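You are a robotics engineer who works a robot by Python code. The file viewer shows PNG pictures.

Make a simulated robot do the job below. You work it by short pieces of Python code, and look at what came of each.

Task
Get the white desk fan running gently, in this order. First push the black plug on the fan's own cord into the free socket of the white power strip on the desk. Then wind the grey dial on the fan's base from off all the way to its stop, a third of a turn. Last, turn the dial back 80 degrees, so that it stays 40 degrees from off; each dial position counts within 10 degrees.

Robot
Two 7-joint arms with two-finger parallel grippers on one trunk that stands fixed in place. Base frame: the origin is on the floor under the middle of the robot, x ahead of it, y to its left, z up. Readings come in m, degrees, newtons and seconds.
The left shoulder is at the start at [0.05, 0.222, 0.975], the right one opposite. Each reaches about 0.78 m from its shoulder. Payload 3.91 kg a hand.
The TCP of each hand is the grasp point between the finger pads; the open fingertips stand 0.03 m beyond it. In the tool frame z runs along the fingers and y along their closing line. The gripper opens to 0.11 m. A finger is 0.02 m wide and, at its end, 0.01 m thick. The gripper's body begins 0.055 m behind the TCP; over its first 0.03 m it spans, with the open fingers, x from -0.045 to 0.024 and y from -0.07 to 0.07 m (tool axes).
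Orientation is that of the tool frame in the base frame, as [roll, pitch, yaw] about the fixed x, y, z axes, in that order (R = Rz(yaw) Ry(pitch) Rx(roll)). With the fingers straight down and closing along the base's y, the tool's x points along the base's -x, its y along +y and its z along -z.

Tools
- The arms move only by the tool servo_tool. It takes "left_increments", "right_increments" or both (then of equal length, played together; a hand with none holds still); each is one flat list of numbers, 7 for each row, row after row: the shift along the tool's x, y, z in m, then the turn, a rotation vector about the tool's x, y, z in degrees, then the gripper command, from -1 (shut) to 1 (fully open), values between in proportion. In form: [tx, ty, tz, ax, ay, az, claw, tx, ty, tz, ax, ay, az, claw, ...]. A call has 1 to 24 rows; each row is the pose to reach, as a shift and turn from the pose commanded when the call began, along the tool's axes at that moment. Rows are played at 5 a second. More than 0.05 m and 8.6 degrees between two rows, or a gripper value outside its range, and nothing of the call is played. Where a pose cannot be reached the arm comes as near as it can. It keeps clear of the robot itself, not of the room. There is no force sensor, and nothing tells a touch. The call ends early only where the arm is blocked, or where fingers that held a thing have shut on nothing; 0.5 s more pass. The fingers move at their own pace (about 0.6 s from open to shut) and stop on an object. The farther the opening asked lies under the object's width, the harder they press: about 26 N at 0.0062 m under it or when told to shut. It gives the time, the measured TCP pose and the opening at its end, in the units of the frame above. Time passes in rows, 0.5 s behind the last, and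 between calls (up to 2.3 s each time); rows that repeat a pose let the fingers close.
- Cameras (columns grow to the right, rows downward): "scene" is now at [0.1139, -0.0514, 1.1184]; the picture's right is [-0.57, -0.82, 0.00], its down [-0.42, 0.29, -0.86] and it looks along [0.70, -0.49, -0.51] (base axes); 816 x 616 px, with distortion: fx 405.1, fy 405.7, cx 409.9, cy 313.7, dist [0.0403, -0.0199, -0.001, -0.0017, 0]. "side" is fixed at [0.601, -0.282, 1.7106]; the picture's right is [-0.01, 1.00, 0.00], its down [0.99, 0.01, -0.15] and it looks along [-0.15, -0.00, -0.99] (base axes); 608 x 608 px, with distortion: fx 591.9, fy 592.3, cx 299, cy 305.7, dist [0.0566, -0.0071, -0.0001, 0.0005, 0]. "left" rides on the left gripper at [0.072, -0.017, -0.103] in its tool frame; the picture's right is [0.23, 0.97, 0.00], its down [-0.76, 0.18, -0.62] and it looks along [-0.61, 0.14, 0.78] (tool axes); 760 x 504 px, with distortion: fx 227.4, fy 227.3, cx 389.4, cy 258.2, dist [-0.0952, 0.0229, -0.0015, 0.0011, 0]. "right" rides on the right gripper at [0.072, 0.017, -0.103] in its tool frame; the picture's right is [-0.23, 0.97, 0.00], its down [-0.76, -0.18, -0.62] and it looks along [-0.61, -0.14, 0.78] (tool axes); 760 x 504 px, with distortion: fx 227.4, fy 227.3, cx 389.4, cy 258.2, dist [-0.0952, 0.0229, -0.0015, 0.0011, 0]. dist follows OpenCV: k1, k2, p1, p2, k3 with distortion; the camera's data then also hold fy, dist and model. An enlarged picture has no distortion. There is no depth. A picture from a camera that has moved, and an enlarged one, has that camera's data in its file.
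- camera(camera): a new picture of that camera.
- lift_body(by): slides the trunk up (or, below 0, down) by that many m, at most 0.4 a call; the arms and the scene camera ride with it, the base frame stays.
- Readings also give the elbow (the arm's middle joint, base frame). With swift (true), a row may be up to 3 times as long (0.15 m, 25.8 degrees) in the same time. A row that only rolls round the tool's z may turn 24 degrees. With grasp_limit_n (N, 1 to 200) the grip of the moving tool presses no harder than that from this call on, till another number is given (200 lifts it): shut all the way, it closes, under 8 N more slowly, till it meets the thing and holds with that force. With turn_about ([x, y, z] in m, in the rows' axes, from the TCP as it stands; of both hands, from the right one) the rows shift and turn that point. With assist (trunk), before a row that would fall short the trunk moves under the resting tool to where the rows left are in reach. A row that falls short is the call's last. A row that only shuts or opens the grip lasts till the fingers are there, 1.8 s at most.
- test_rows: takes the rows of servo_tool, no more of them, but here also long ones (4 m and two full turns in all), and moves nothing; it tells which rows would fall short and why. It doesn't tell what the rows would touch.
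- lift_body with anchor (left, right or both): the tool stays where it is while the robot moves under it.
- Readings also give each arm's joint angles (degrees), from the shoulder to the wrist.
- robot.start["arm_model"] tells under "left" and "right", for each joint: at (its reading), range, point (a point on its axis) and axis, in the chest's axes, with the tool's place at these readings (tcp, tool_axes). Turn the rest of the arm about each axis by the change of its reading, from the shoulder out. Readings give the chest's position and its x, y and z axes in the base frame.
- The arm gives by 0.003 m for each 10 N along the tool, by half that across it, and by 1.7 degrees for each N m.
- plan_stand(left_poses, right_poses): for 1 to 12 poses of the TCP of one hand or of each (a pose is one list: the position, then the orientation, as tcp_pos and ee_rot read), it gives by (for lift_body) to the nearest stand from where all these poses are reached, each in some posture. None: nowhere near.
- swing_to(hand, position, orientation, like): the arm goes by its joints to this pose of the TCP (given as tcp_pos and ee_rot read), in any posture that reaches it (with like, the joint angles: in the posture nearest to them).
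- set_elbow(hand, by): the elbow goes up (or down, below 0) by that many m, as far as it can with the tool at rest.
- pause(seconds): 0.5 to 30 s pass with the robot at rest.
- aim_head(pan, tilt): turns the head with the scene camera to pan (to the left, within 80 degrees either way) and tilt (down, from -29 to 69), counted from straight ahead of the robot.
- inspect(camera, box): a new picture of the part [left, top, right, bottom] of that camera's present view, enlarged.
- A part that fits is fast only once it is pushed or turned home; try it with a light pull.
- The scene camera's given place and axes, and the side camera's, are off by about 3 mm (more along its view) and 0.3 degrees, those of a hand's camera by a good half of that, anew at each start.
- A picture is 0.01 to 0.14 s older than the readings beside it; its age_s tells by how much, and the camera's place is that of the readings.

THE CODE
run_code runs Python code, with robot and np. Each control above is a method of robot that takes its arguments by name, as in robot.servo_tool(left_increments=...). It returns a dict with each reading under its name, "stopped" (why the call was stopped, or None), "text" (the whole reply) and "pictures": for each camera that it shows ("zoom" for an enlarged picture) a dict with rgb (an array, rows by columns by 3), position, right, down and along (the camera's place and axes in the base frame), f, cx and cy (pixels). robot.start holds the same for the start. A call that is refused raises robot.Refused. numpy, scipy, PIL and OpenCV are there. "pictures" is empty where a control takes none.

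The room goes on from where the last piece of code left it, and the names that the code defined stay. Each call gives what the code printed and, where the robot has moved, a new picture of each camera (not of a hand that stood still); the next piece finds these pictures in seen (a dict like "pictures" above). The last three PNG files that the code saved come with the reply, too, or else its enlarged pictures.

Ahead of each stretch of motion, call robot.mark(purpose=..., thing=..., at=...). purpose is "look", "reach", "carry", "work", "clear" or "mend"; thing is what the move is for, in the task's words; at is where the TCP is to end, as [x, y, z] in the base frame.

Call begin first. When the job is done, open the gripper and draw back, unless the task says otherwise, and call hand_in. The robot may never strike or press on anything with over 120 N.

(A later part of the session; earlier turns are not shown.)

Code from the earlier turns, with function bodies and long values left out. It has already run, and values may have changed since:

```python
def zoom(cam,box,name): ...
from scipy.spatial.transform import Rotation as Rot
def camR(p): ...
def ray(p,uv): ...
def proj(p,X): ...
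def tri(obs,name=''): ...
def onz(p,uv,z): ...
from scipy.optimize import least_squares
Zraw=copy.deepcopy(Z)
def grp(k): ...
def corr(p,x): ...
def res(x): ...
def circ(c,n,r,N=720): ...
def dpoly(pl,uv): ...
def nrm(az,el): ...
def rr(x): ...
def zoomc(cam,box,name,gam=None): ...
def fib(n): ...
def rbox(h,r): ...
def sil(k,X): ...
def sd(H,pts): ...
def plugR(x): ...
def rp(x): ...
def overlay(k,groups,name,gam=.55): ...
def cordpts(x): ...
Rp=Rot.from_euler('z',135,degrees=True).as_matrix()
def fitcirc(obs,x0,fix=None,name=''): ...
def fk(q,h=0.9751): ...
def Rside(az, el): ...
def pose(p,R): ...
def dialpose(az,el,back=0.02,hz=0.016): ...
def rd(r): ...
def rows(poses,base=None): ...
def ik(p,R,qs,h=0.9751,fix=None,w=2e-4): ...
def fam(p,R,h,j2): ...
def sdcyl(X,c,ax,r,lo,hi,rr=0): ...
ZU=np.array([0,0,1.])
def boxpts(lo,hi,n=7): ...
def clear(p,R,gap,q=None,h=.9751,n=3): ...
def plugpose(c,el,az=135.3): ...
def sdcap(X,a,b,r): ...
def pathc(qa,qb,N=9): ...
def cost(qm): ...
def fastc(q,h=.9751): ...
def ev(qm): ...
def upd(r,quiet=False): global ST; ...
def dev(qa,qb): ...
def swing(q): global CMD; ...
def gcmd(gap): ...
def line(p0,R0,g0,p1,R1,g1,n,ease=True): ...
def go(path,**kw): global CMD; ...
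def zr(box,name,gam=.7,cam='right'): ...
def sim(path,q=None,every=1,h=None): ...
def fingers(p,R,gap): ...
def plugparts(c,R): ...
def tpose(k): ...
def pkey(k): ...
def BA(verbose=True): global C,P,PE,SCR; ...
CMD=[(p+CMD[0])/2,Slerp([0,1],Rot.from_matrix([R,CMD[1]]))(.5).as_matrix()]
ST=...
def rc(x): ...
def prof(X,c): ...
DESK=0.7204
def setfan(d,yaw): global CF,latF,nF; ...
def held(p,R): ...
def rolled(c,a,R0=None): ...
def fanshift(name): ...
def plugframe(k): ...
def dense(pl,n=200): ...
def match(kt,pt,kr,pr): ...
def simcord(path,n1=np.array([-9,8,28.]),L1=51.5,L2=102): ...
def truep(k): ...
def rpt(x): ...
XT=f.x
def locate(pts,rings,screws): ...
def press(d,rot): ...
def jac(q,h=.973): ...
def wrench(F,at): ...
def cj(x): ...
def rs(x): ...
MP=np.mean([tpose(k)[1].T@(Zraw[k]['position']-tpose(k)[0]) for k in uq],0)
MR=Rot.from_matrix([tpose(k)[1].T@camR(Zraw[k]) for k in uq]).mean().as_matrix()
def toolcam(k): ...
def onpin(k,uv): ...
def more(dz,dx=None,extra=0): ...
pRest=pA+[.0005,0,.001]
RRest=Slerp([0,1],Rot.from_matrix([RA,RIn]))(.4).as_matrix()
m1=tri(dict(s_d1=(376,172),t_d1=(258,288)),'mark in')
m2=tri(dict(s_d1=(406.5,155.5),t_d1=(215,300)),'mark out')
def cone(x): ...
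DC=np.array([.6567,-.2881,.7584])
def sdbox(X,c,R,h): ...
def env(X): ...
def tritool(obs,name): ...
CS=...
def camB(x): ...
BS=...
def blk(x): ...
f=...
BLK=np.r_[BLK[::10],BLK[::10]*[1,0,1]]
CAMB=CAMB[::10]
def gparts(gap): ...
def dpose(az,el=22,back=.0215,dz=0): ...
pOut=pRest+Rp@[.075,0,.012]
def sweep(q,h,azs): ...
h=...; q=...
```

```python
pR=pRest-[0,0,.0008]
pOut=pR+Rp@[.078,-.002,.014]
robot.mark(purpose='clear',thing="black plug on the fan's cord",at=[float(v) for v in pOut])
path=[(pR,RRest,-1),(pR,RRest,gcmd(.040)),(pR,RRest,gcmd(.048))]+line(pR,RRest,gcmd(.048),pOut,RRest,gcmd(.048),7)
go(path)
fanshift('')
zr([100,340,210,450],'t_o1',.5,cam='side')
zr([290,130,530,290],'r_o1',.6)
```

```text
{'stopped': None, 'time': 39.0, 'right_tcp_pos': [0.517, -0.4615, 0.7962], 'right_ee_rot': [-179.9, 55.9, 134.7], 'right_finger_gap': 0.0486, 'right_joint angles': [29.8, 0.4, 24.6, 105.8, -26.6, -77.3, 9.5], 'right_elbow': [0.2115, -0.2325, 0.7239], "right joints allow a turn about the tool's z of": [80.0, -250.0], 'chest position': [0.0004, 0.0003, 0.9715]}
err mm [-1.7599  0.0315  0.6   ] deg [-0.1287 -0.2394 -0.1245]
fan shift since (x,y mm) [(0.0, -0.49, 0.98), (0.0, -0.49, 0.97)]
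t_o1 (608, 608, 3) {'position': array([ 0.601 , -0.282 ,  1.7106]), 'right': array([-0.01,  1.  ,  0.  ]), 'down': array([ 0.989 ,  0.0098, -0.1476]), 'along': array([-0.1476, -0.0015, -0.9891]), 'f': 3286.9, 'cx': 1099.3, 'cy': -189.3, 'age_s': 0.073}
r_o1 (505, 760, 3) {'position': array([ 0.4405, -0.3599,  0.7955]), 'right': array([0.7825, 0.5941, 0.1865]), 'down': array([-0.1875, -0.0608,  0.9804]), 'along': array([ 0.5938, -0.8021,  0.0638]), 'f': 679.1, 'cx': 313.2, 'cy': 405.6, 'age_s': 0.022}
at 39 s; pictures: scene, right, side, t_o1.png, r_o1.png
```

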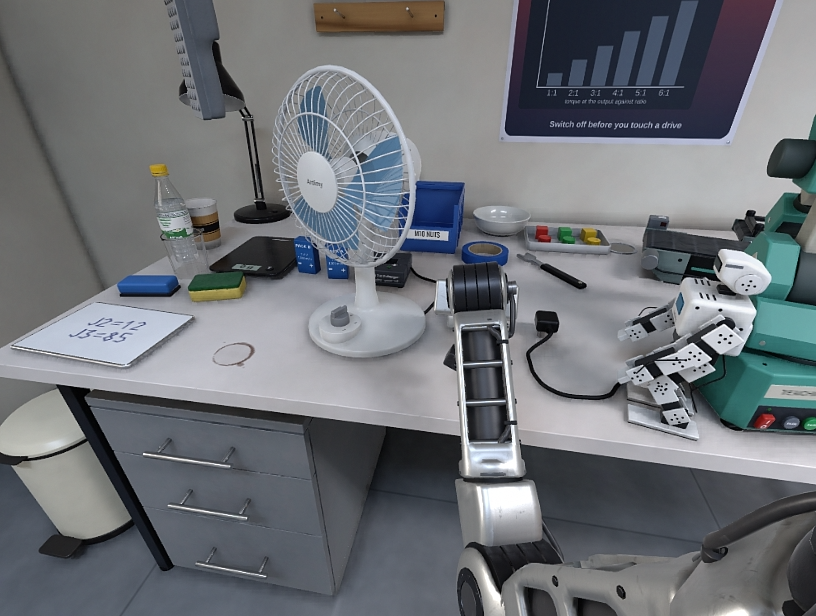

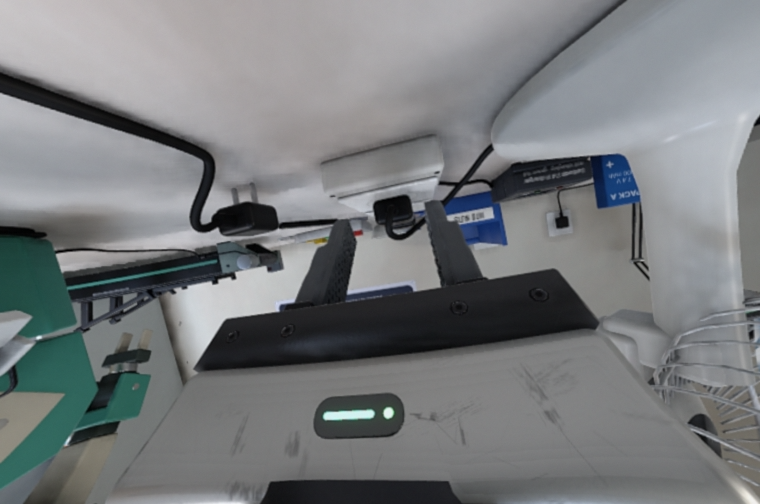

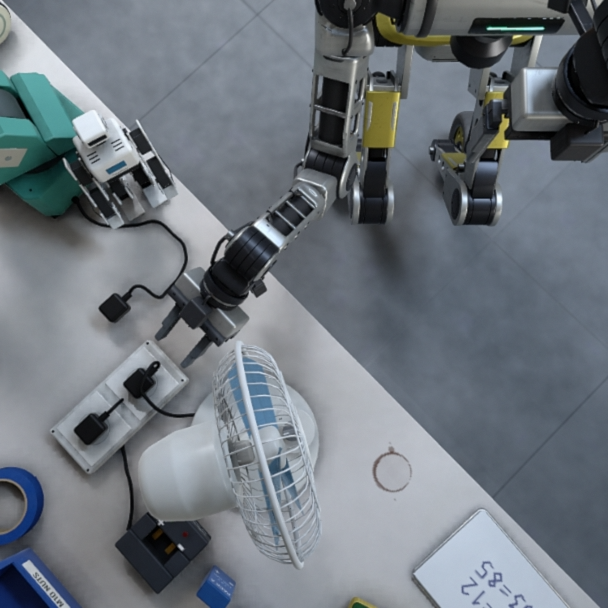

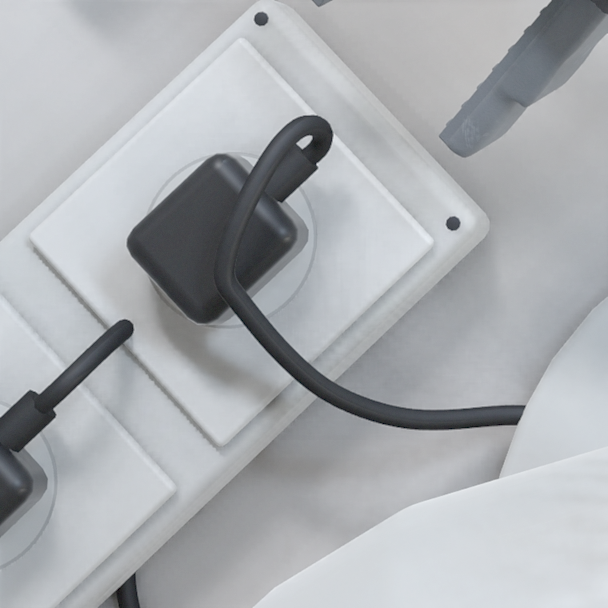

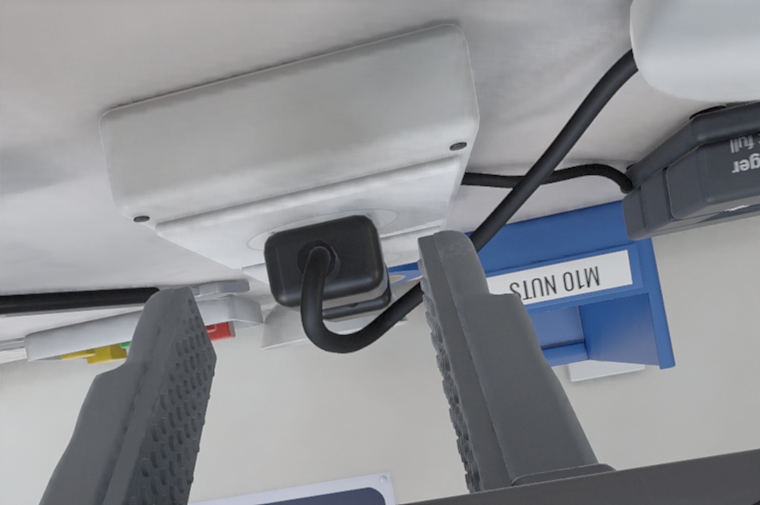

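```python
CMD[0]=CMD[0]+[-.0011,0,.0002]
p1,R1=dpose(216);pPre=p1+nrm(np.radians(216),np.radians(6))*.042
def transit(n=13):
    pa_=line(CMD[0],CMD[1],gcmd(.048),pPre,R1,gcmd(.048),n)
    return pa_
path=transit();print(max(Rot.from_matrix(a[1].T@b[1]).magnitude() for a,b in zip(path,path[1:]))*57.3)
def sim2(path,q,h,every=2):
    for i,(p,R,g) in enumerate(path):
        q,e=ik(p,R,q,h)
        if i%every==0 or i==len(path)-1: print(i,np.round(q),round(e,3),fk(q,h)[2][3],[c for c in clear(p,R,max((g+1)*.055,.032),q,h,n=7) if c[2]!='knob'][:4])
    return q
q=sim2(path,np.array(ST['right_joint angles']),.9715)
for hh in np.linspace(.9715,.90,5): q,_=ik(pPre,R1,q,hh)
q=sim2(line(pPre,R1,gcmd(.048),*dpose(226),gcmd(.04),5),q,.9,1)
Q,cl=sweep(q,.9,np.r_[np.linspace(226,103,16),np.linspace(111,186,10)]);print(np.round(Q.min(0)),np.round(Q.max(0)),cl)
print(robot.test_rows(right_increments=rows(path))['text'])
```

```text
7.880238641641454
0 [ 29.   1.  25. 106. -23. -77.   7.] 0.0 [ 0.2107 -0.2345  0.7205] [(15, 'fing', 'plug'), (27, 'fing', 'strip'), (50, 'fing', 'desk'), (52, 'fing', 'base')]
2 [ 27.   2.  25. 108. -11. -75.  -0.] 0.0 [ 0.2006 -0.2424  0.7149] [(14, 'fing', 'plug'), (24, 'fing', 'strip'), (35, 'fing', 'base'), (48, 'fing', 'desk')]
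4 [ 25.   5.  25. 107.   6. -73.  -9.] 0.0 [ 0.1917 -0.2572  0.7114] [(23, 'fing', 'strip'), (25, 'fing', 'base'), (29, 'fing', 'plug'), (46, 'cam', 'desk')]
6 [ 25.   9.  25. 103.  23. -72. -21.] 0.0 [ 0.1893 -0.2756  0.7132] [(23, 'fing', 'base'), (38, 'cam', 'desk'), (40, 'fing', 'strip'), (46, 'fing', 'desk')]
8 [ 27.  12.  24.  96.  39. -72. -34.] 0.0 [ 0.1971 -0.2913  0.7214] [(21, 'fing', 'base'), (30, 'cam', 'desk'), (34, 'fing', 'plat'), (43, 'fing', 'col')]
10 [ 31.  14.  23.  87.  50. -75. -46.] 0.0 [ 0.212  -0.3017  0.734 ] [(17, 'fing', 'col'), (19, 'fing', 'plat'), (21, 'fing', 'base'), (23, 'cam', 'desk')]
12 [ 34.  15.  22.  79.  57. -78. -55.] 0.0 [ 0.2264 -0.3073  0.7466] [(11, 'fing', 'col'), (11, 'fing', 'plat'), (19, 'cam', 'desk'), (21, 'fing', 'base')]
0 [ 42.  17.  20.  81.  56. -84. -47.] 0.0 [ 0.2535 -0.318   0.7041] [(7, 'fing', 'plat'), (8, 'fore', 'desk'), (11, 'fing', 'col'), (18, 'cam', 'desk')]
1 [ 44.  18.  19.  77.  57. -84. -50.] 0.0 [ 0.2604 -0.318   0.7116] [(5, 'fing', 'plat'), (7, 'fore', 'desk'), (12, 'fing', 'col'), (17, 'cam', 'desk')]
2 [ 47.  18.  18.  72.  58. -84. -53.] 0.0 [ 0.2683 -0.318   0.7208] [(4, 'fing', 'plat'), (8, 'fing', 'col'), (8, 'fore', 'desk'), (16, 'cam', 'desk')]
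3 [ 49.  18.  17.  68.  59. -85. -55.] 0.0 [ 0.2756 -0.3179  0.73  ] [(3, 'fing', 'plat'), (7, 'fing', 'col'), (11, 'fore', 'desk'), (14, 'block', 'cage')]
4 [ 51.  18.  17.  65.  59. -85. -57.] 0.0 [ 0.2806 -0.3178  0.7368] [(3, 'fing', 'plat'), (5, 'fing', 'col'), (12, 'block', 'cage'), (13, 'fore', 'desk')]
[ 36. -17.   3.  28. -78. -91. -57.] [ 71.  18.  17.  97.  59. -62.  80.] {'cage': 49, 'cageS': 49, 'motor': 120, 'col': 110, 'base': 85, 'desk': 10, 'toy': 73, 'green': 244, 'lhand': 185, 'strip': 71, 'plug': 48, 'plat': 141, 'knob': 168}
every row is in reach
at 39 s; pictures: scene, side
```

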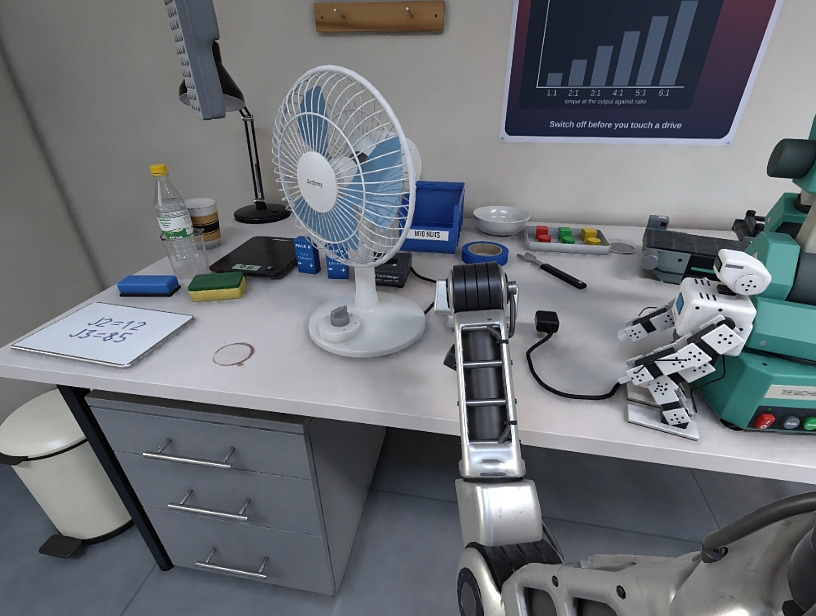

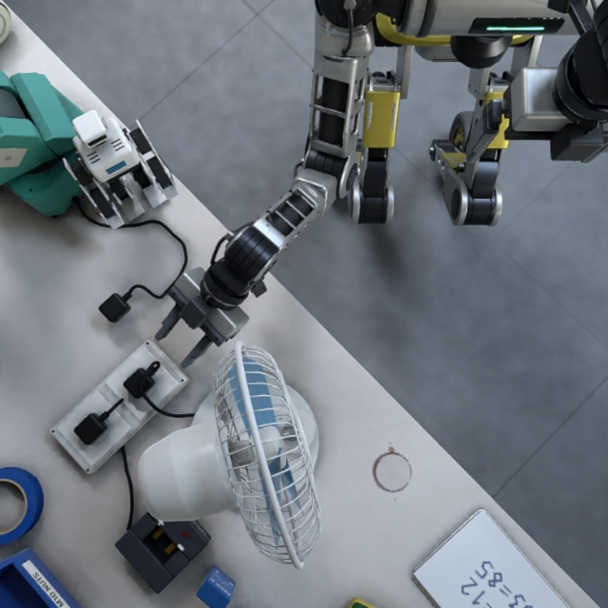

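```python
robot.mark(purpose='reach',thing="grey dial on the fan's base",at=[float(v) for v in dpose(226)[0]])
r=robot.lift_body(by=-0.065,anchor='right');upd(r)
p,R=rd(r);print('err mm',(p-CMD[0])*1000,'deg',Rot.from_matrix(R@CMD[1].T).as_rotvec(degrees=True))
LH=np.array(r['left_tcp_pos'])
path=transit()
azs=[226,210,190,170,150,135,120,112,108,106,104,102,100,120,150,186]
print(robot.test_rows(right_increments=rows(path[2::2]+[(*dpose(a),-.3) for a in azs]))['text'],list(enumerate(azs,7)))
q=sim2(path,np.array(ST['right_joint angles']),ST['chest position'][2])
```

```text
{'stopped': None, 'time': 40.5, 'right_tcp_pos': [0.5174, -0.4614, 0.7959], 'right_ee_rot': [-179.9, 55.9, 134.8], 'right_finger_gap': 0.0486, 'right_joint angles': [38.7, 2.1, 23.3, 107.3, -28.3, -86.7, 5.2], 'right_elbow': [0.2504, -0.2411, 0.6883], 'chest position': [-0.0016, -0.001, 0.9083]}
err mm [-0.2599  0.1315  0.1   ] deg [-0.1285 -0.2395 -0.0245]
every row is in reach [(7, 226), (8, 210), (9, 190), (10, 170), (11, 150), (12, 135), (13, 120), (14, 112), (15, 108), (16, 106), (17, 104), (18, 102), (19, 100), (20, 120), (21, 150), (22, 186)]
0 [ 38.   2.  24. 108. -24. -86.   3.] 0.0 [ 0.2468 -0.2411  0.685 ] [(15, 'fing', 'plug'), (27, 'fing', 'strip'), (50, 'fing', 'desk'), (52, 'fing', 'base')]
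2 [ 36.   2.  25. 110. -13. -85.  -4.] 0.0 [ 0.2402 -0.2436  0.6795] [(14, 'fing', 'plug'), (24, 'fing', 'strip'), (35, 'fing', 'base'), (48, 'fing', 'desk')]
4 [ 35.   4.  27. 109.   2. -84. -13.] 0.0 [ 0.2348 -0.2504  0.6759] [(23, 'fing', 'strip'), (25, 'fing', 'base'), (29, 'fing', 'plug'), (46, 'cam', 'desk')]
6 [ 35.   6.  28. 105.  17. -84. -23.] 0.0 [ 0.2345 -0.2606  0.6771] [(23, 'fing', 'base'), (38, 'cam', 'desk'), (40, 'fing', 'strip'), (46, 'fing', 'desk')]
8 [ 37.   8.  29.  99.  31. -85. -34.] 0.0 [ 0.2408 -0.2713  0.6843] [(21, 'fing', 'base'), (30, 'cam', 'desk'), (32, 'fore', 'desk'), (34, 'fing', 'plat')]
10 [ 40.   9.  29.  90.  42. -87. -44.] 0.0 [ 0.2515 -0.2803  0.6962] [(17, 'fing', 'col'), (19, 'fing', 'plat'), (21, 'fing', 'base'), (21, 'fore', 'desk')]
12 [ 43.  11.  28.  83.  48. -89. -51.] 0.0 [ 0.2615 -0.2865  0.708 ] [(11, 'fing', 'col'), (11, 'fing', 'plat'), (16, 'fore', 'desk'), (19, 'cam', 'desk')]
at 40 s; pictures: scene, left, side
```

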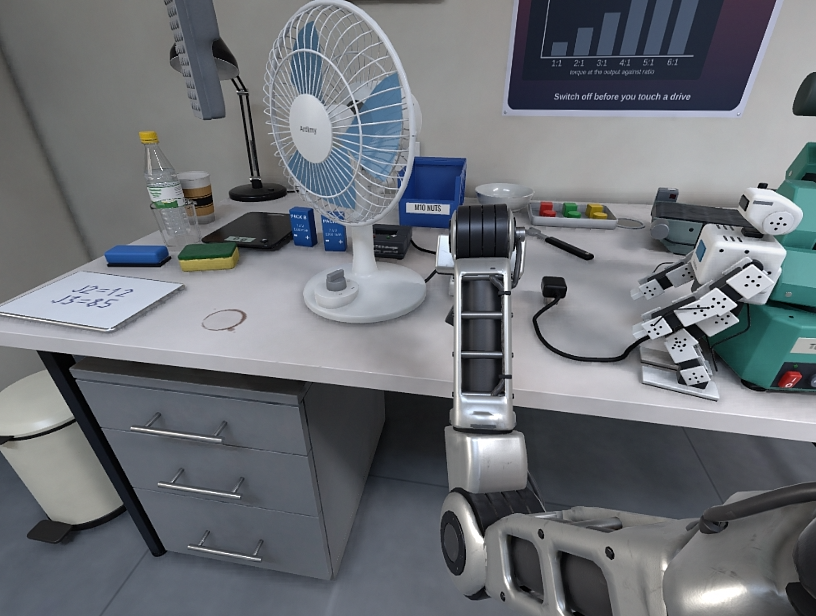

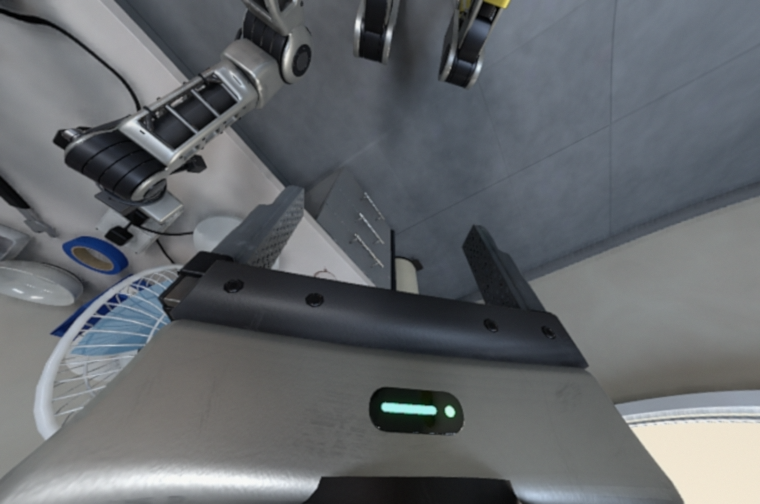

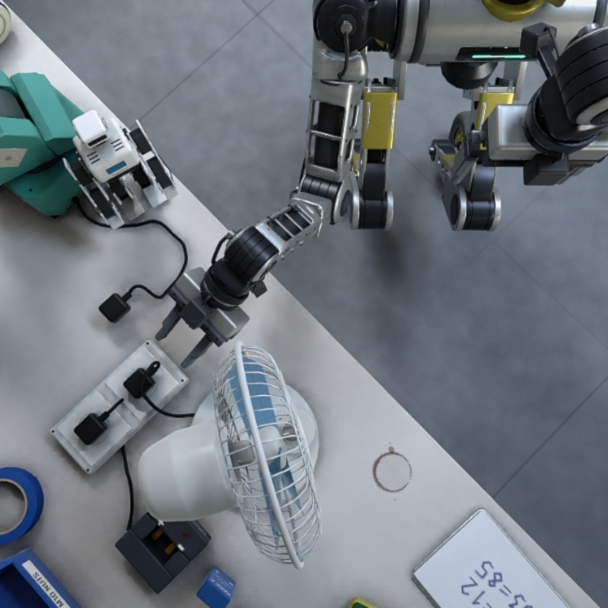

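```python
go(path)
zr([300,130,490,256],'r_d1',.8)
zr([280,215,440,335],'s_d2',.8,cam='scene')
p,R=rd(ST)
gr=[(X,(0,255,0)) for X in fingers(p,R,ST['right_finger_gap'])]+[(cone(np.r_[DC,.0157,.0148,.015]),(255,0,0)),(circ(DC,ZU,.035),(255,0,0))]
overlay('r_d1',gr,'o1.png',.8);overlay('s_d2',gr,'s_d2.png',.8);
```

```text
{'stopped': None, 'time': 43.5, 'right_tcp_pos': [0.6079, -0.3246, 0.787], 'right_ee_rot': [-179.9, 67.8, -144.4], 'right_finger_gap': 0.0486, 'right_joint angles': [42.9, 11.4, 27.2, 82.8, 48.2, -88.2, -50.5], 'right_elbow': [0.2594, -0.2901, 0.708], "right joints allow a turn about the tool's z of": [300.0, -130.0], 'chest position': [-0.0002, 0.0013, 0.9088]}
err mm [ 1.1199 -0.2311  1.1998] deg [-0.1475  0.1402 -0.4927]
r_d1 (505, 760, 3) {'position': array([ 0.4986, -0.3832,  0.7587]), 'right': array([-0.5002,  0.84  ,  0.2104]), 'down': array([-0.1318, -0.314 ,  0.9402]), 'along': array([0.8558, 0.4425, 0.2678]), 'f': 870.7, 'cx': 357.8, 'cy': 512.5, 'age_s': 0.024}
s_d2 (612, 816, 3) {'position': array([ 0.1139, -0.0514,  1.052 ]), 'right': array([-0.5709, -0.821 ,  0.    ]), 'down': array([-0.4222,  0.2936, -0.8577]), 'along': array([ 0.7042, -0.4896, -0.5142]), 'f': 2073.9, 'cx': 661.5, 'cy': 503.0, 'age_s': 0.036}
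at 43 s; pictures: scene, right, side, r_d1.png, o1.png, s_d2.png
```

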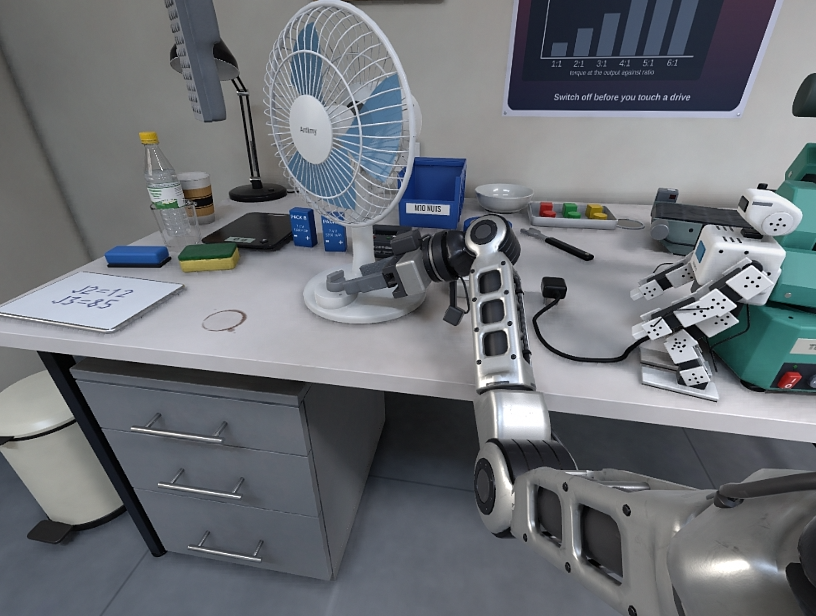

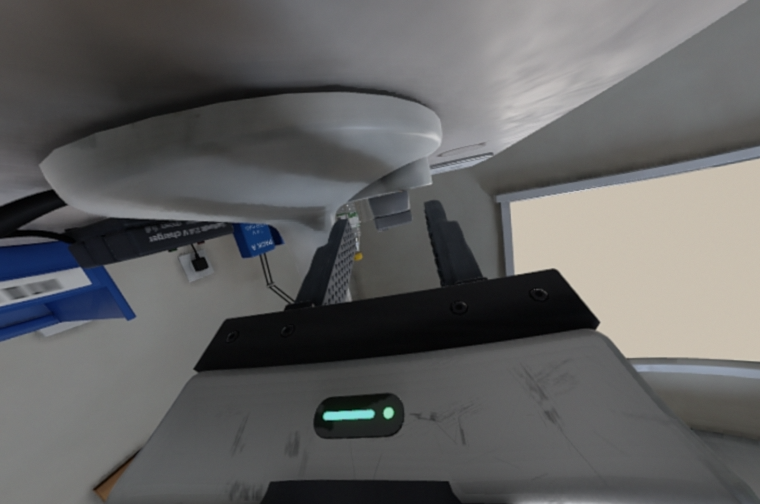

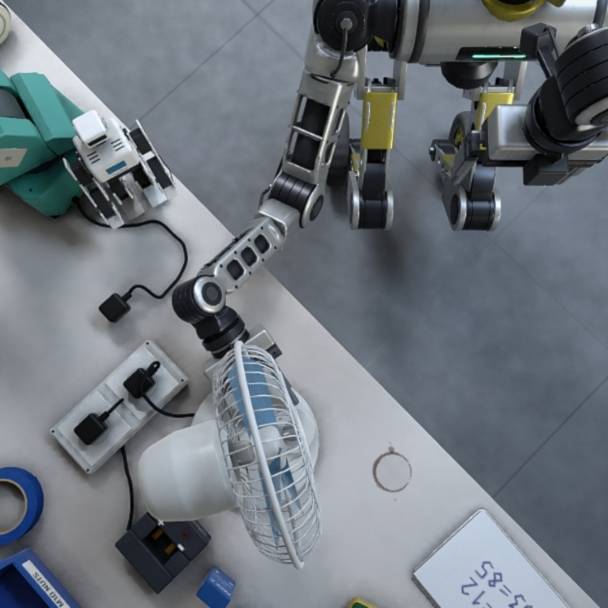

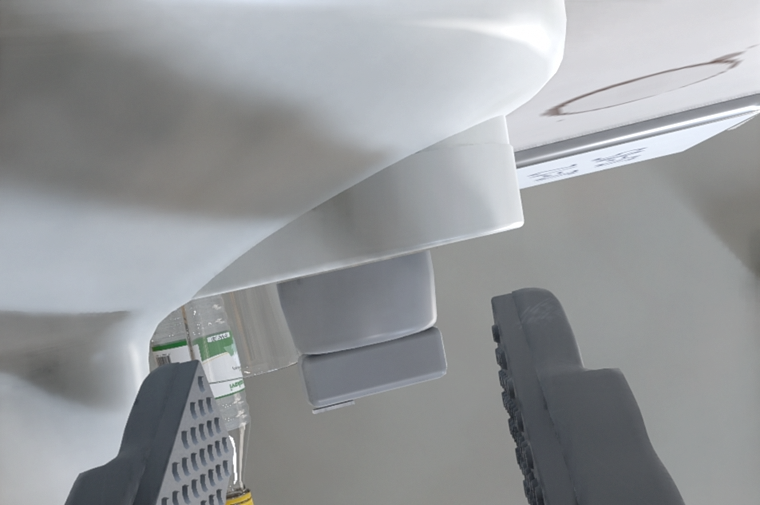

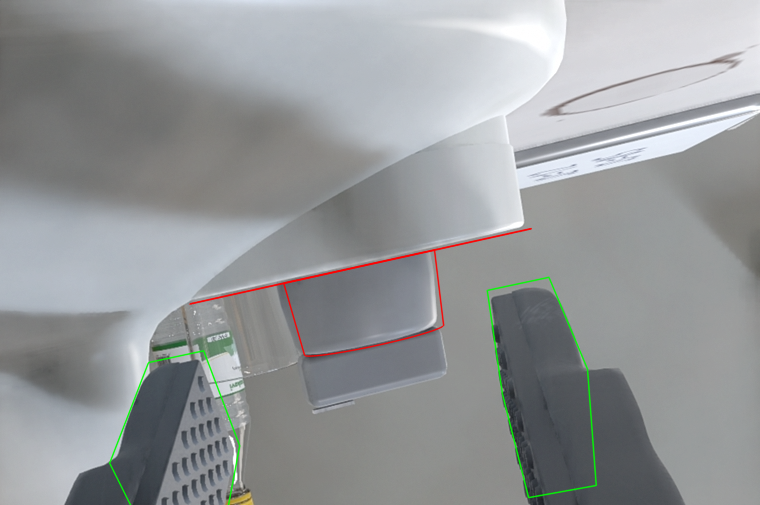

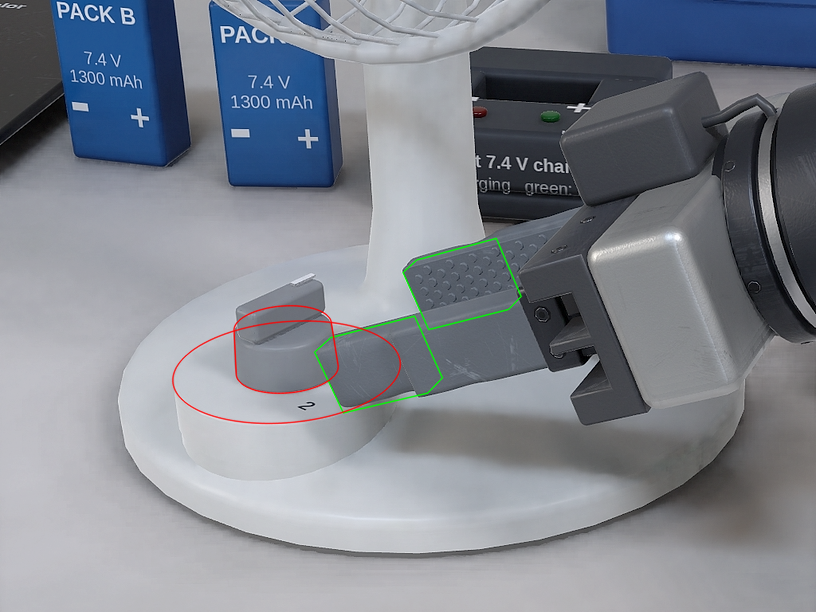

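```python
def dialtool(kr,pts,guess,R):
    up=R.T@ZU
    def X(c): return np.r_[circ(c,up,.0157,90),circ(c+up*.015,up,.0148,90)]
    f=least_squares(lambda c:np.r_[sd(sil(toolcam(kr),X(c))[0],pts),(c-guess)/.002],guess,x_scale=1e-3);print('dial in tool',f.x*1000,'guess',guess*1000,np.round(f.fun,1));return f.x
p,R=rd(ST)
ct=dialtool('r_d1',[(277,288),(285,318),(293,342),(431,254),(435,290),(437,315),(330,353),(370,346),(410,335)],R.T@(DC-p),R)
print('plug centre y in tool',XT[1]*1000)
ct=ct-[0,XT[1]*.7,0]
print('by reading',p+R@ct,'by command',CMD[0]+CMD[1]@ct,'DC',DC)
print('cam pose implies tcp',Zraw['r_d1']['position']-camR(Zraw['r_d1'])@MR.T@MP-CMD[0],Rot.from_matrix(camR(Zraw['r_d1'])@MR.T@CMD[1].T).as_rotvec(degrees=True))
# fingertips' inner corners as the hand camera sees them
for uv in [(197,361),(492,298)]:
    o,d=ray(toolcam('r_d1'),uv);print((o+d*(.03-o[2])/d[2])*1000)
```

```text
dial in tool [ 4.8185  1.3732 63.1423] guess [ 3.4593  1.3879 67.2143] [ 0.3  1.   0.   1.   0.7 -0.4 -0.1  0.6 -0.7  0.7 -0.  -2. ]
plug centre y in tool 0.9000539232672058
by reading [ 0.6536 -0.2911  0.7587] by command [ 0.6522 -0.2904  0.7577] DC [ 0.6567 -0.2881  0.7584]
cam pose implies tcp [ 0.0024 -0.0008  0.0004] [-0.0667  0.0812 -0.1925]
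[  7.361  -25.3357  30.    ]
[ 7.5267 26.0341 30.    ]
at 43 s; pictures: none, as the robot has not moved
```

```python
DCw=DC.copy()
DC=CMD[0]+CMD[1]@[.0034,.0004,.067];print(DC);DC[2]=.7581
A0=224
path=line(CMD[0],CMD[1],0,*dpose(A0),0,6)
path=[(a,b,gcmd(g)) for (a,b,_),g in zip(path,[.048,.045,.043,.041,.041,.041])]
sim2(path,np.array(ST['right_joint angles']),ST['chest position'][2],1)
robot.mark(purpose='reach',thing="grey dial on the fan's base",at=[float(v) for v in path[-1][0]])
go(path)
fanshift('')
zr([300,130,490,256],'r_d2',.8)
zr([280,215,440,335],'s_d3',.8,cam='scene')
zr([255,395,335,475],'t_d2',.8,cam='side')
```

```text
[ 0.6558 -0.2883  0.7575]
0 [ 43.  11.  27.  81.  49. -88. -52.] 0.0 [ 0.2624 -0.2901  0.7107] [(8, 'fing', 'plat'), (11, 'fing', 'col'), (16, 'fore', 'desk'), (18, 'cam', 'desk')]
1 [ 45.  12.  26.  79.  49. -88. -53.] 0.0 [ 0.2666 -0.2907  0.7155] [(6, 'fing', 'plat'), (12, 'fing', 'col'), (16, 'fore', 'desk'), (17, 'cam', 'desk')]
2 [ 46.  12.  26.  76.  50. -88. -55.] 0.0 [ 0.2715 -0.2915  0.7215] [(5, 'fing', 'plat'), (11, 'fing', 'col'), (15, 'fore', 'desk'), (16, 'cam', 'desk')]
3 [ 48.  12.  25.  72.  50. -88. -56.] 0.0 [ 0.2766 -0.2922  0.7279] [(4, 'fing', 'plat'), (9, 'fing', 'col'), (15, 'cam', 'desk'), (16, 'fore', 'desk')]
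4 [ 49.  12.  25.  69.  51. -87. -58.] 0.0 [ 0.281  -0.293   0.7339] [(3, 'fing', 'plat'), (8, 'fing', 'col'), (15, 'block', 'cage'), (15, 'cam', 'desk')]
5 [ 50.  12.  24.  67.  51. -87. -59.] 0.0 [ 0.2841 -0.2935  0.7383] [(2, 'fing', 'plat'), (7, 'fing', 'col'), (13, 'block', 'cage'), (14, 'cam', 'desk')]
{'stopped': None, 'time': 45.1, 'right_tcp_pos': [0.6417, -0.3022, 0.7809], 'right_ee_rot': [179.8, 67.7, -136.2], 'right_finger_gap': 0.0411, 'right_joint angles': [50.3, 12.5, 23.8, 67.1, 51.2, -87.0, -58.9], 'right_elbow': [0.2867, -0.2934, 0.7346], "right joints allow a turn about the tool's z of": [290.0, -120.0], 'chest position': [-0.0002, 0.0013, 0.9088]}
err mm [ 0.2679 -0.0724 -0.21  ] deg [-0.1537  0.2685 -0.0148]
fan shift since (x,y mm) [(0.0, -0.49, 0.98), (0.0, -0.49, 0.97)]
r_d2 (505, 760, 3) {'position': array([ 0.5418, -0.3732,  0.7523]), 'right': array([-0.6138,  0.7609,  0.2102]), 'down': array([-0.0859, -0.3292,  0.9404]), 'along': array([0.7847, 0.5592, 0.2674]), 'f': 870.7, 'cx': 357.8, 'cy': 512.5, 'age_s': 0.035}
s_d3 (612, 816, 3) {'position': array([ 0.1139, -0.0514,  1.052 ]), 'right': array([-0.5709, -0.821 ,  0.    ]), 'down': array([-0.4222,  0.2936, -0.8577]), 'along': array([ 0.7042, -0.4896, -0.5142]), 'f': 2073.9, 'cx': 661.5, 'cy': 503.0, 'age_s': 0.047}
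t_d2 (608, 608, 3) {'position': array([ 0.601 , -0.282 ,  1.7106]), 'right': array([-0.01,  1.  ,  0.  ]), 'down': array([ 0.989 ,  0.0098, -0.1476]), 'along': array([-0.1476, -0.0015, -0.9891]), 'f': 4505.7, 'cx': 334.4, 'cy': -676.2, 'age_s': 0.086}
at 45 s; pictures: scene, right, side, r_d2.png, s_d3.png, t_d2.png
```

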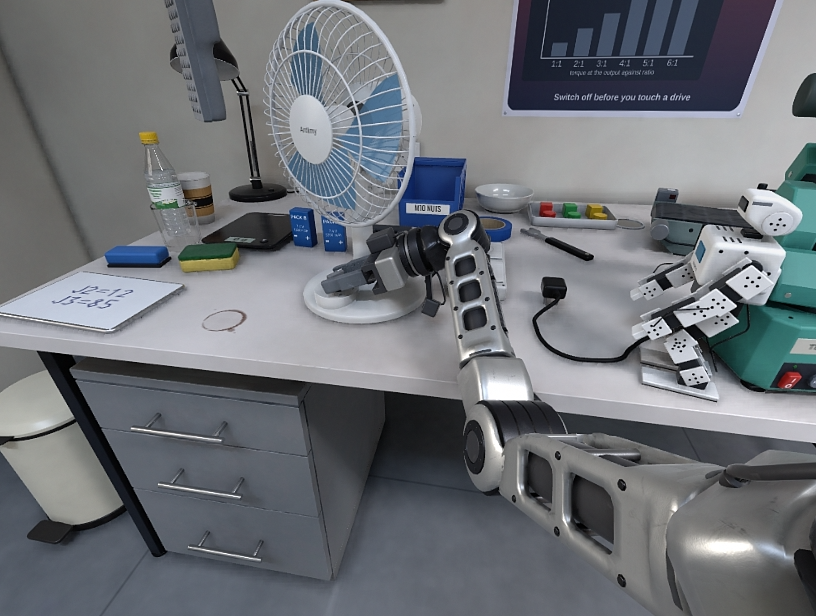

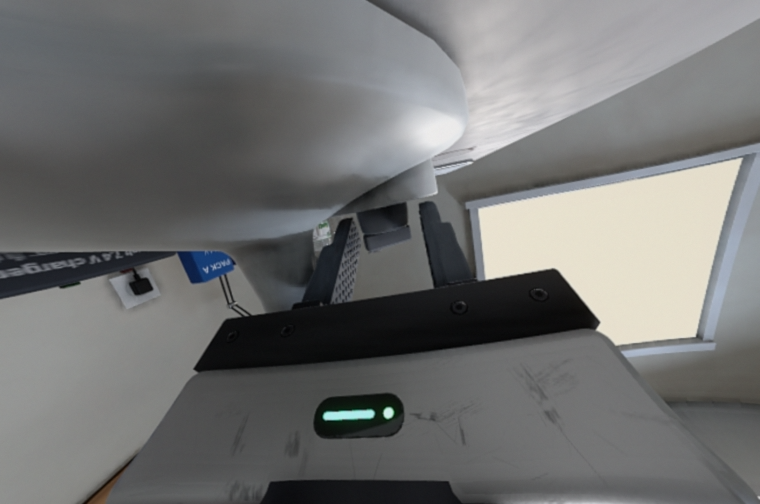

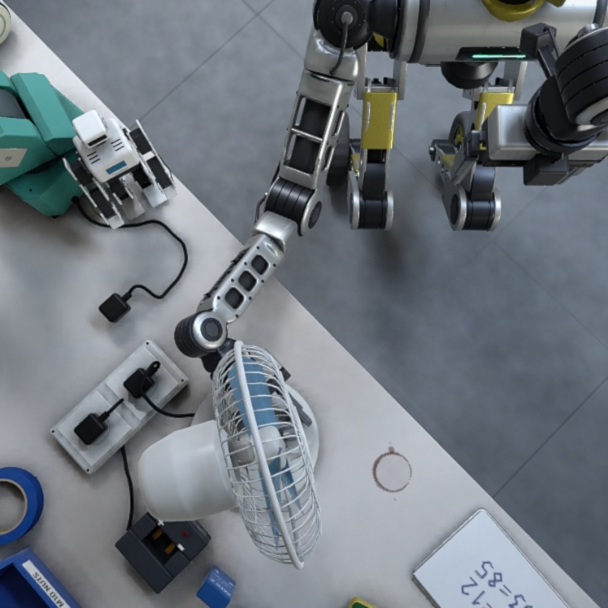

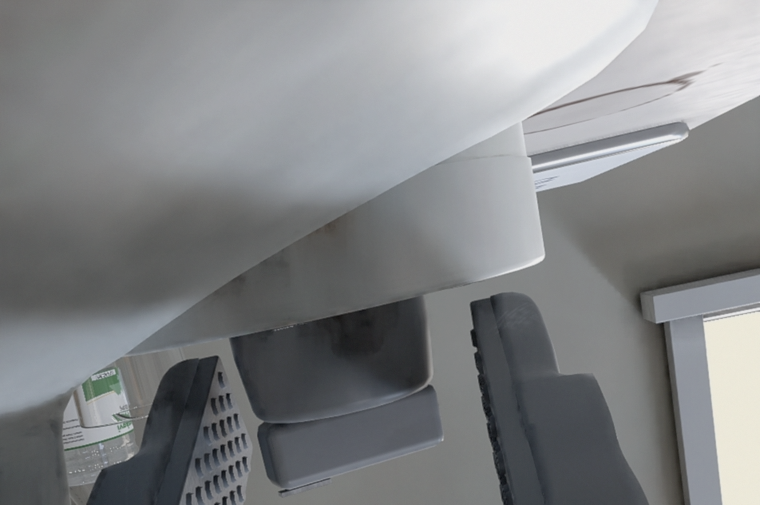

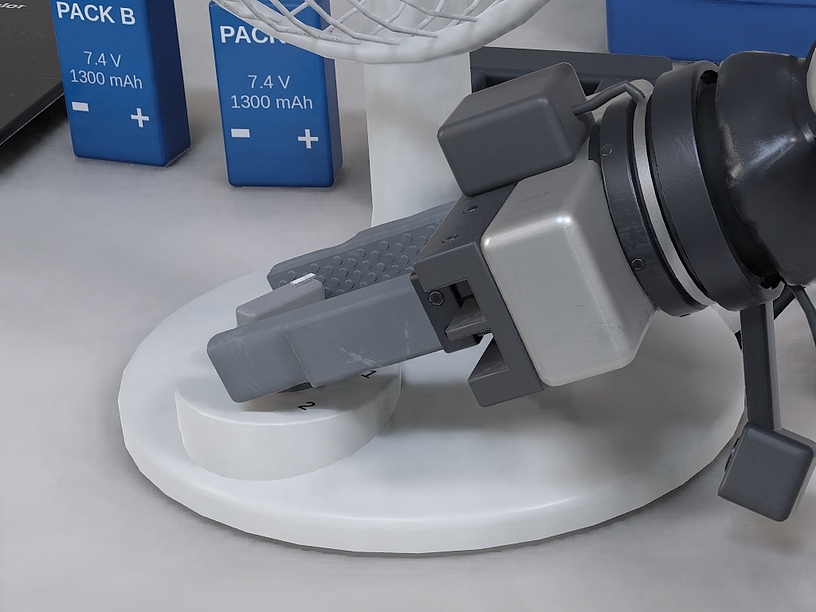

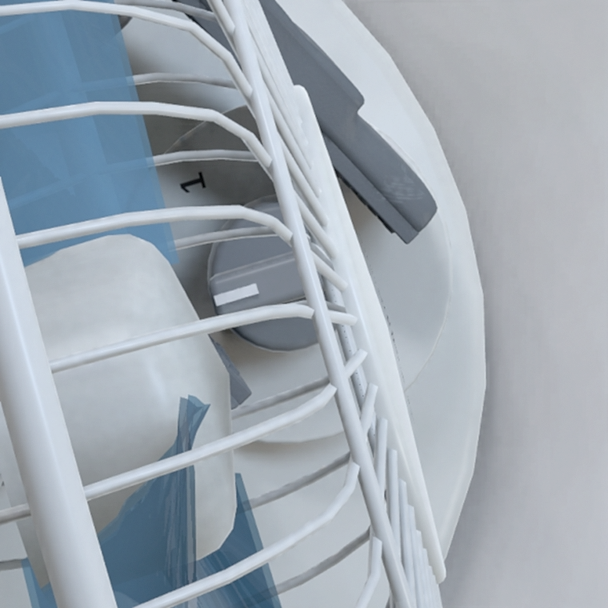

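```python
p,R=rd(ST)
def dialtool(kr,pts,guess,R):
    up=R.T@ZU
    def X(c): return np.r_[circ(c[:3],up,.0157+c[3],90),circ(c[:3]+up*.015,up,.0148+c[3],90)]
    f=least_squares(lambda c:np.r_[sd(sil(toolcam(kr),X(c))[0],pts),(c[:3]-guess)/.002],np.r_[guess,0],x_scale=1e-3);print('dial in tool',f.x*1000,'guess',guess*1000,np.round(f.fun,1));return f.x[:3]
ct=dialtool('r_d2',[(230,340),(239,372),(249,404),(425,299),(429,335),(433,372),(290,422),(350,413),(400,398)],CMD[1].T@(DC-CMD[0]),R)
a=onz('t_d2',(408,243),.777);b=onz('t_d2',(251,394),.777);print(np.linalg.norm(a-b),(a+b)/2-DCw,CMD[1].T@(DCw+[0,0,.0186]-(a+b)/2))
print((m1-DCw)[:2],(m2-DCw)[:2])
azs=np.r_[np.linspace(224,102,17)[1:],110,130,160,184]
print(robot.test_rows(right_increments=rows([(*dpose(a),-.4) for a in azs]))['text'])
Q,cl=sweep(np.array(ST['right_joint angles']),ST['chest position'][2],azs);print(np.round(Q),cl)
```

```text
dial in tool [13.3515 -0.8538 26.6685  0.5142] guess [13.867  -0.     27.1026] [-0.6  0.3  0.3  0.6  0.  -0.7 -0.4  0.9 -0.6 -0.3 -0.4 -0.2]
0.04376156568360132 [0.0076 0.0091 0.0186] [ 0.0044 -0.0012 -0.0109]
[ 0.0012 -0.0054] [ 0.0038 -0.0138]
every row is in reach
[[ 46.   9.  24.  76.  46. -83. -52.]
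 [ 43.   6.  24.  83.  40. -79. -46.]
 [ 41.   3.  23.  88.  32. -75. -40.]
 [ 39.  -1.  22.  93.  23. -72. -34.]
 [ 38.  -5.  21.  95.  12. -68. -28.]
 [ 38.  -9.  20.  97.   1. -65. -21.]
 [ 38. -13.  19.  97. -11. -62. -15.]
 [ 38. -17.  18.  96. -23. -59.  -7.]
 [ 40. -20.  18.  93. -36. -56.   3.]
 [ 41. -22.  17.  89. -49. -56.  14.]
 [ 43. -23.  16.  84. -61. -58.  26.]
 [ 46. -23.  15.  77. -70. -62.  38.]
 [ 50. -22.  14.  69. -78. -68.  49.]
 [ 55. -20.  13.  59. -83. -75.  59.]
 [ 62. -19.  13.  45. -86. -82.  69.]
 [ 73. -16.  15.  23. -86. -89.  83.]
 [ 61. -18.  12.  46. -85. -82.  69.]
 [ 47. -19.   9.  75. -69. -67.  43.]
 [ 36.  -6.   6.  95. -23. -63.  10.]
 [ 35.   6.  10.  96.  15. -65. -13.]] {'cage': 51, 'cageS': 60, 'motor': 132, 'col': 122, 'base': 91, 'desk': 17, 'toy': 96, 'green': 265, 'lhand': 112, 'strip': 92, 'plug': 74, 'plat': 141, 'knob': 168}
at 45 s; pictures: scene, side
```

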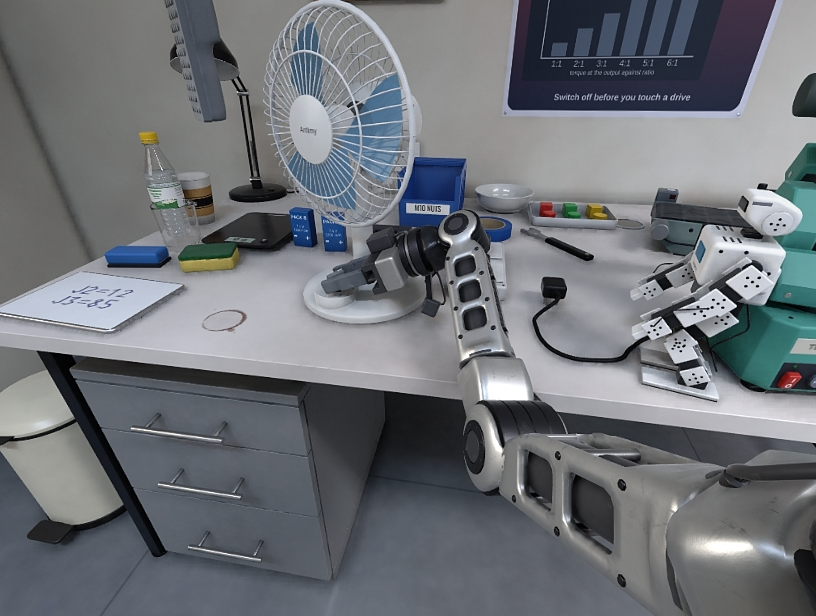

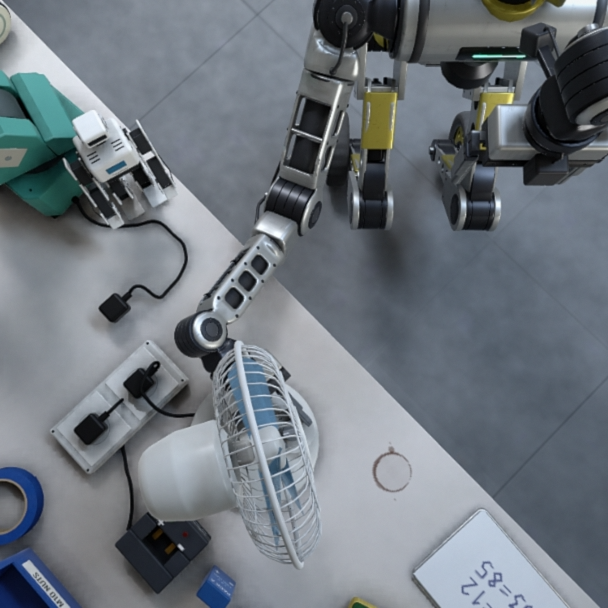

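```python
DC=DC+CMD[1][:,1]*-.0013
robot.mark(purpose='work',thing="grey dial: wind from off to its stop",at=[float(v) for v in dpose(103)[0]])
path=[(*dpose(224),g) for g in (gcmd(.036),gcmd(.028),-1)]+[(*dpose(a),-1) for a in (223,220,215,209,203,198)]
go(path,grasp_limit_n=20)
fanshift('')
zr([300,130,490,256],'r_d3',.8)
zr([280,215,440,335],'s_d4',.8,cam='scene')
zr([255,395,335,475],'t_d3',.8,cam='side')
```

```text
{'stopped': None, 'time': 47.8, 'right_tcp_pos': [0.6378, -0.2938, 0.7803], 'right_ee_rot': [-180.0, 67.9, -162.3], 'right_finger_gap': 0.0311, 'right_joint angles': [40.3, 1.9, 22.1, 90.0, 27.9, -73.6, -36.5], 'right_elbow': [0.2572, -0.2404, 0.6924], "right joints allow a turn about the tool's z of": [130.0, -320.0], 'chest position': [-0.0001, 0.0013, 0.9083]}
err mm [ 0.0839  1.5752 -0.81  ] deg [-0.0307  0.0952 -0.3   ]
fan shift since (x,y mm) [(0.0, -0.49, 0.98), (0.0, -0.49, 0.97)]
r_d3 (505, 760, 3) {'position': array([ 0.517 , -0.315 ,  0.7538]), 'right': array([-0.2144,  0.9538,  0.2105]), 'down': array([-0.2249, -0.258 ,  0.9396]), 'along': array([0.9505, 0.1541, 0.2698]), 'f': 870.7, 'cx': 357.8, 'cy': 512.5, 'age_s': 0.042}
s_d4 (612, 816, 3) {'position': array([ 0.1141, -0.0515,  1.0515]), 'right': array([-0.5709, -0.821 ,  0.0001]), 'down': array([-0.4224,  0.2937, -0.8575]), 'along': array([ 0.704 , -0.4896, -0.5145]), 'f': 2073.9, 'cx': 661.5, 'cy': 503.0, 'age_s': 0.021}
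t_d3 (608, 608, 3) {'position': array([ 0.601 , -0.282 ,  1.7106]), 'right': array([-0.01,  1.  ,  0.  ]), 'down': array([ 0.989 ,  0.0098, -0.1476]), 'along': array([-0.1476, -0.0015, -0.9891]), 'f': 4505.7, 'cx': 334.4, 'cy': -676.2, 'age_s': 0.127}
at 48 s; pictures: scene, right, side, r_d3.png, s_d4.png, t_d3.png
```

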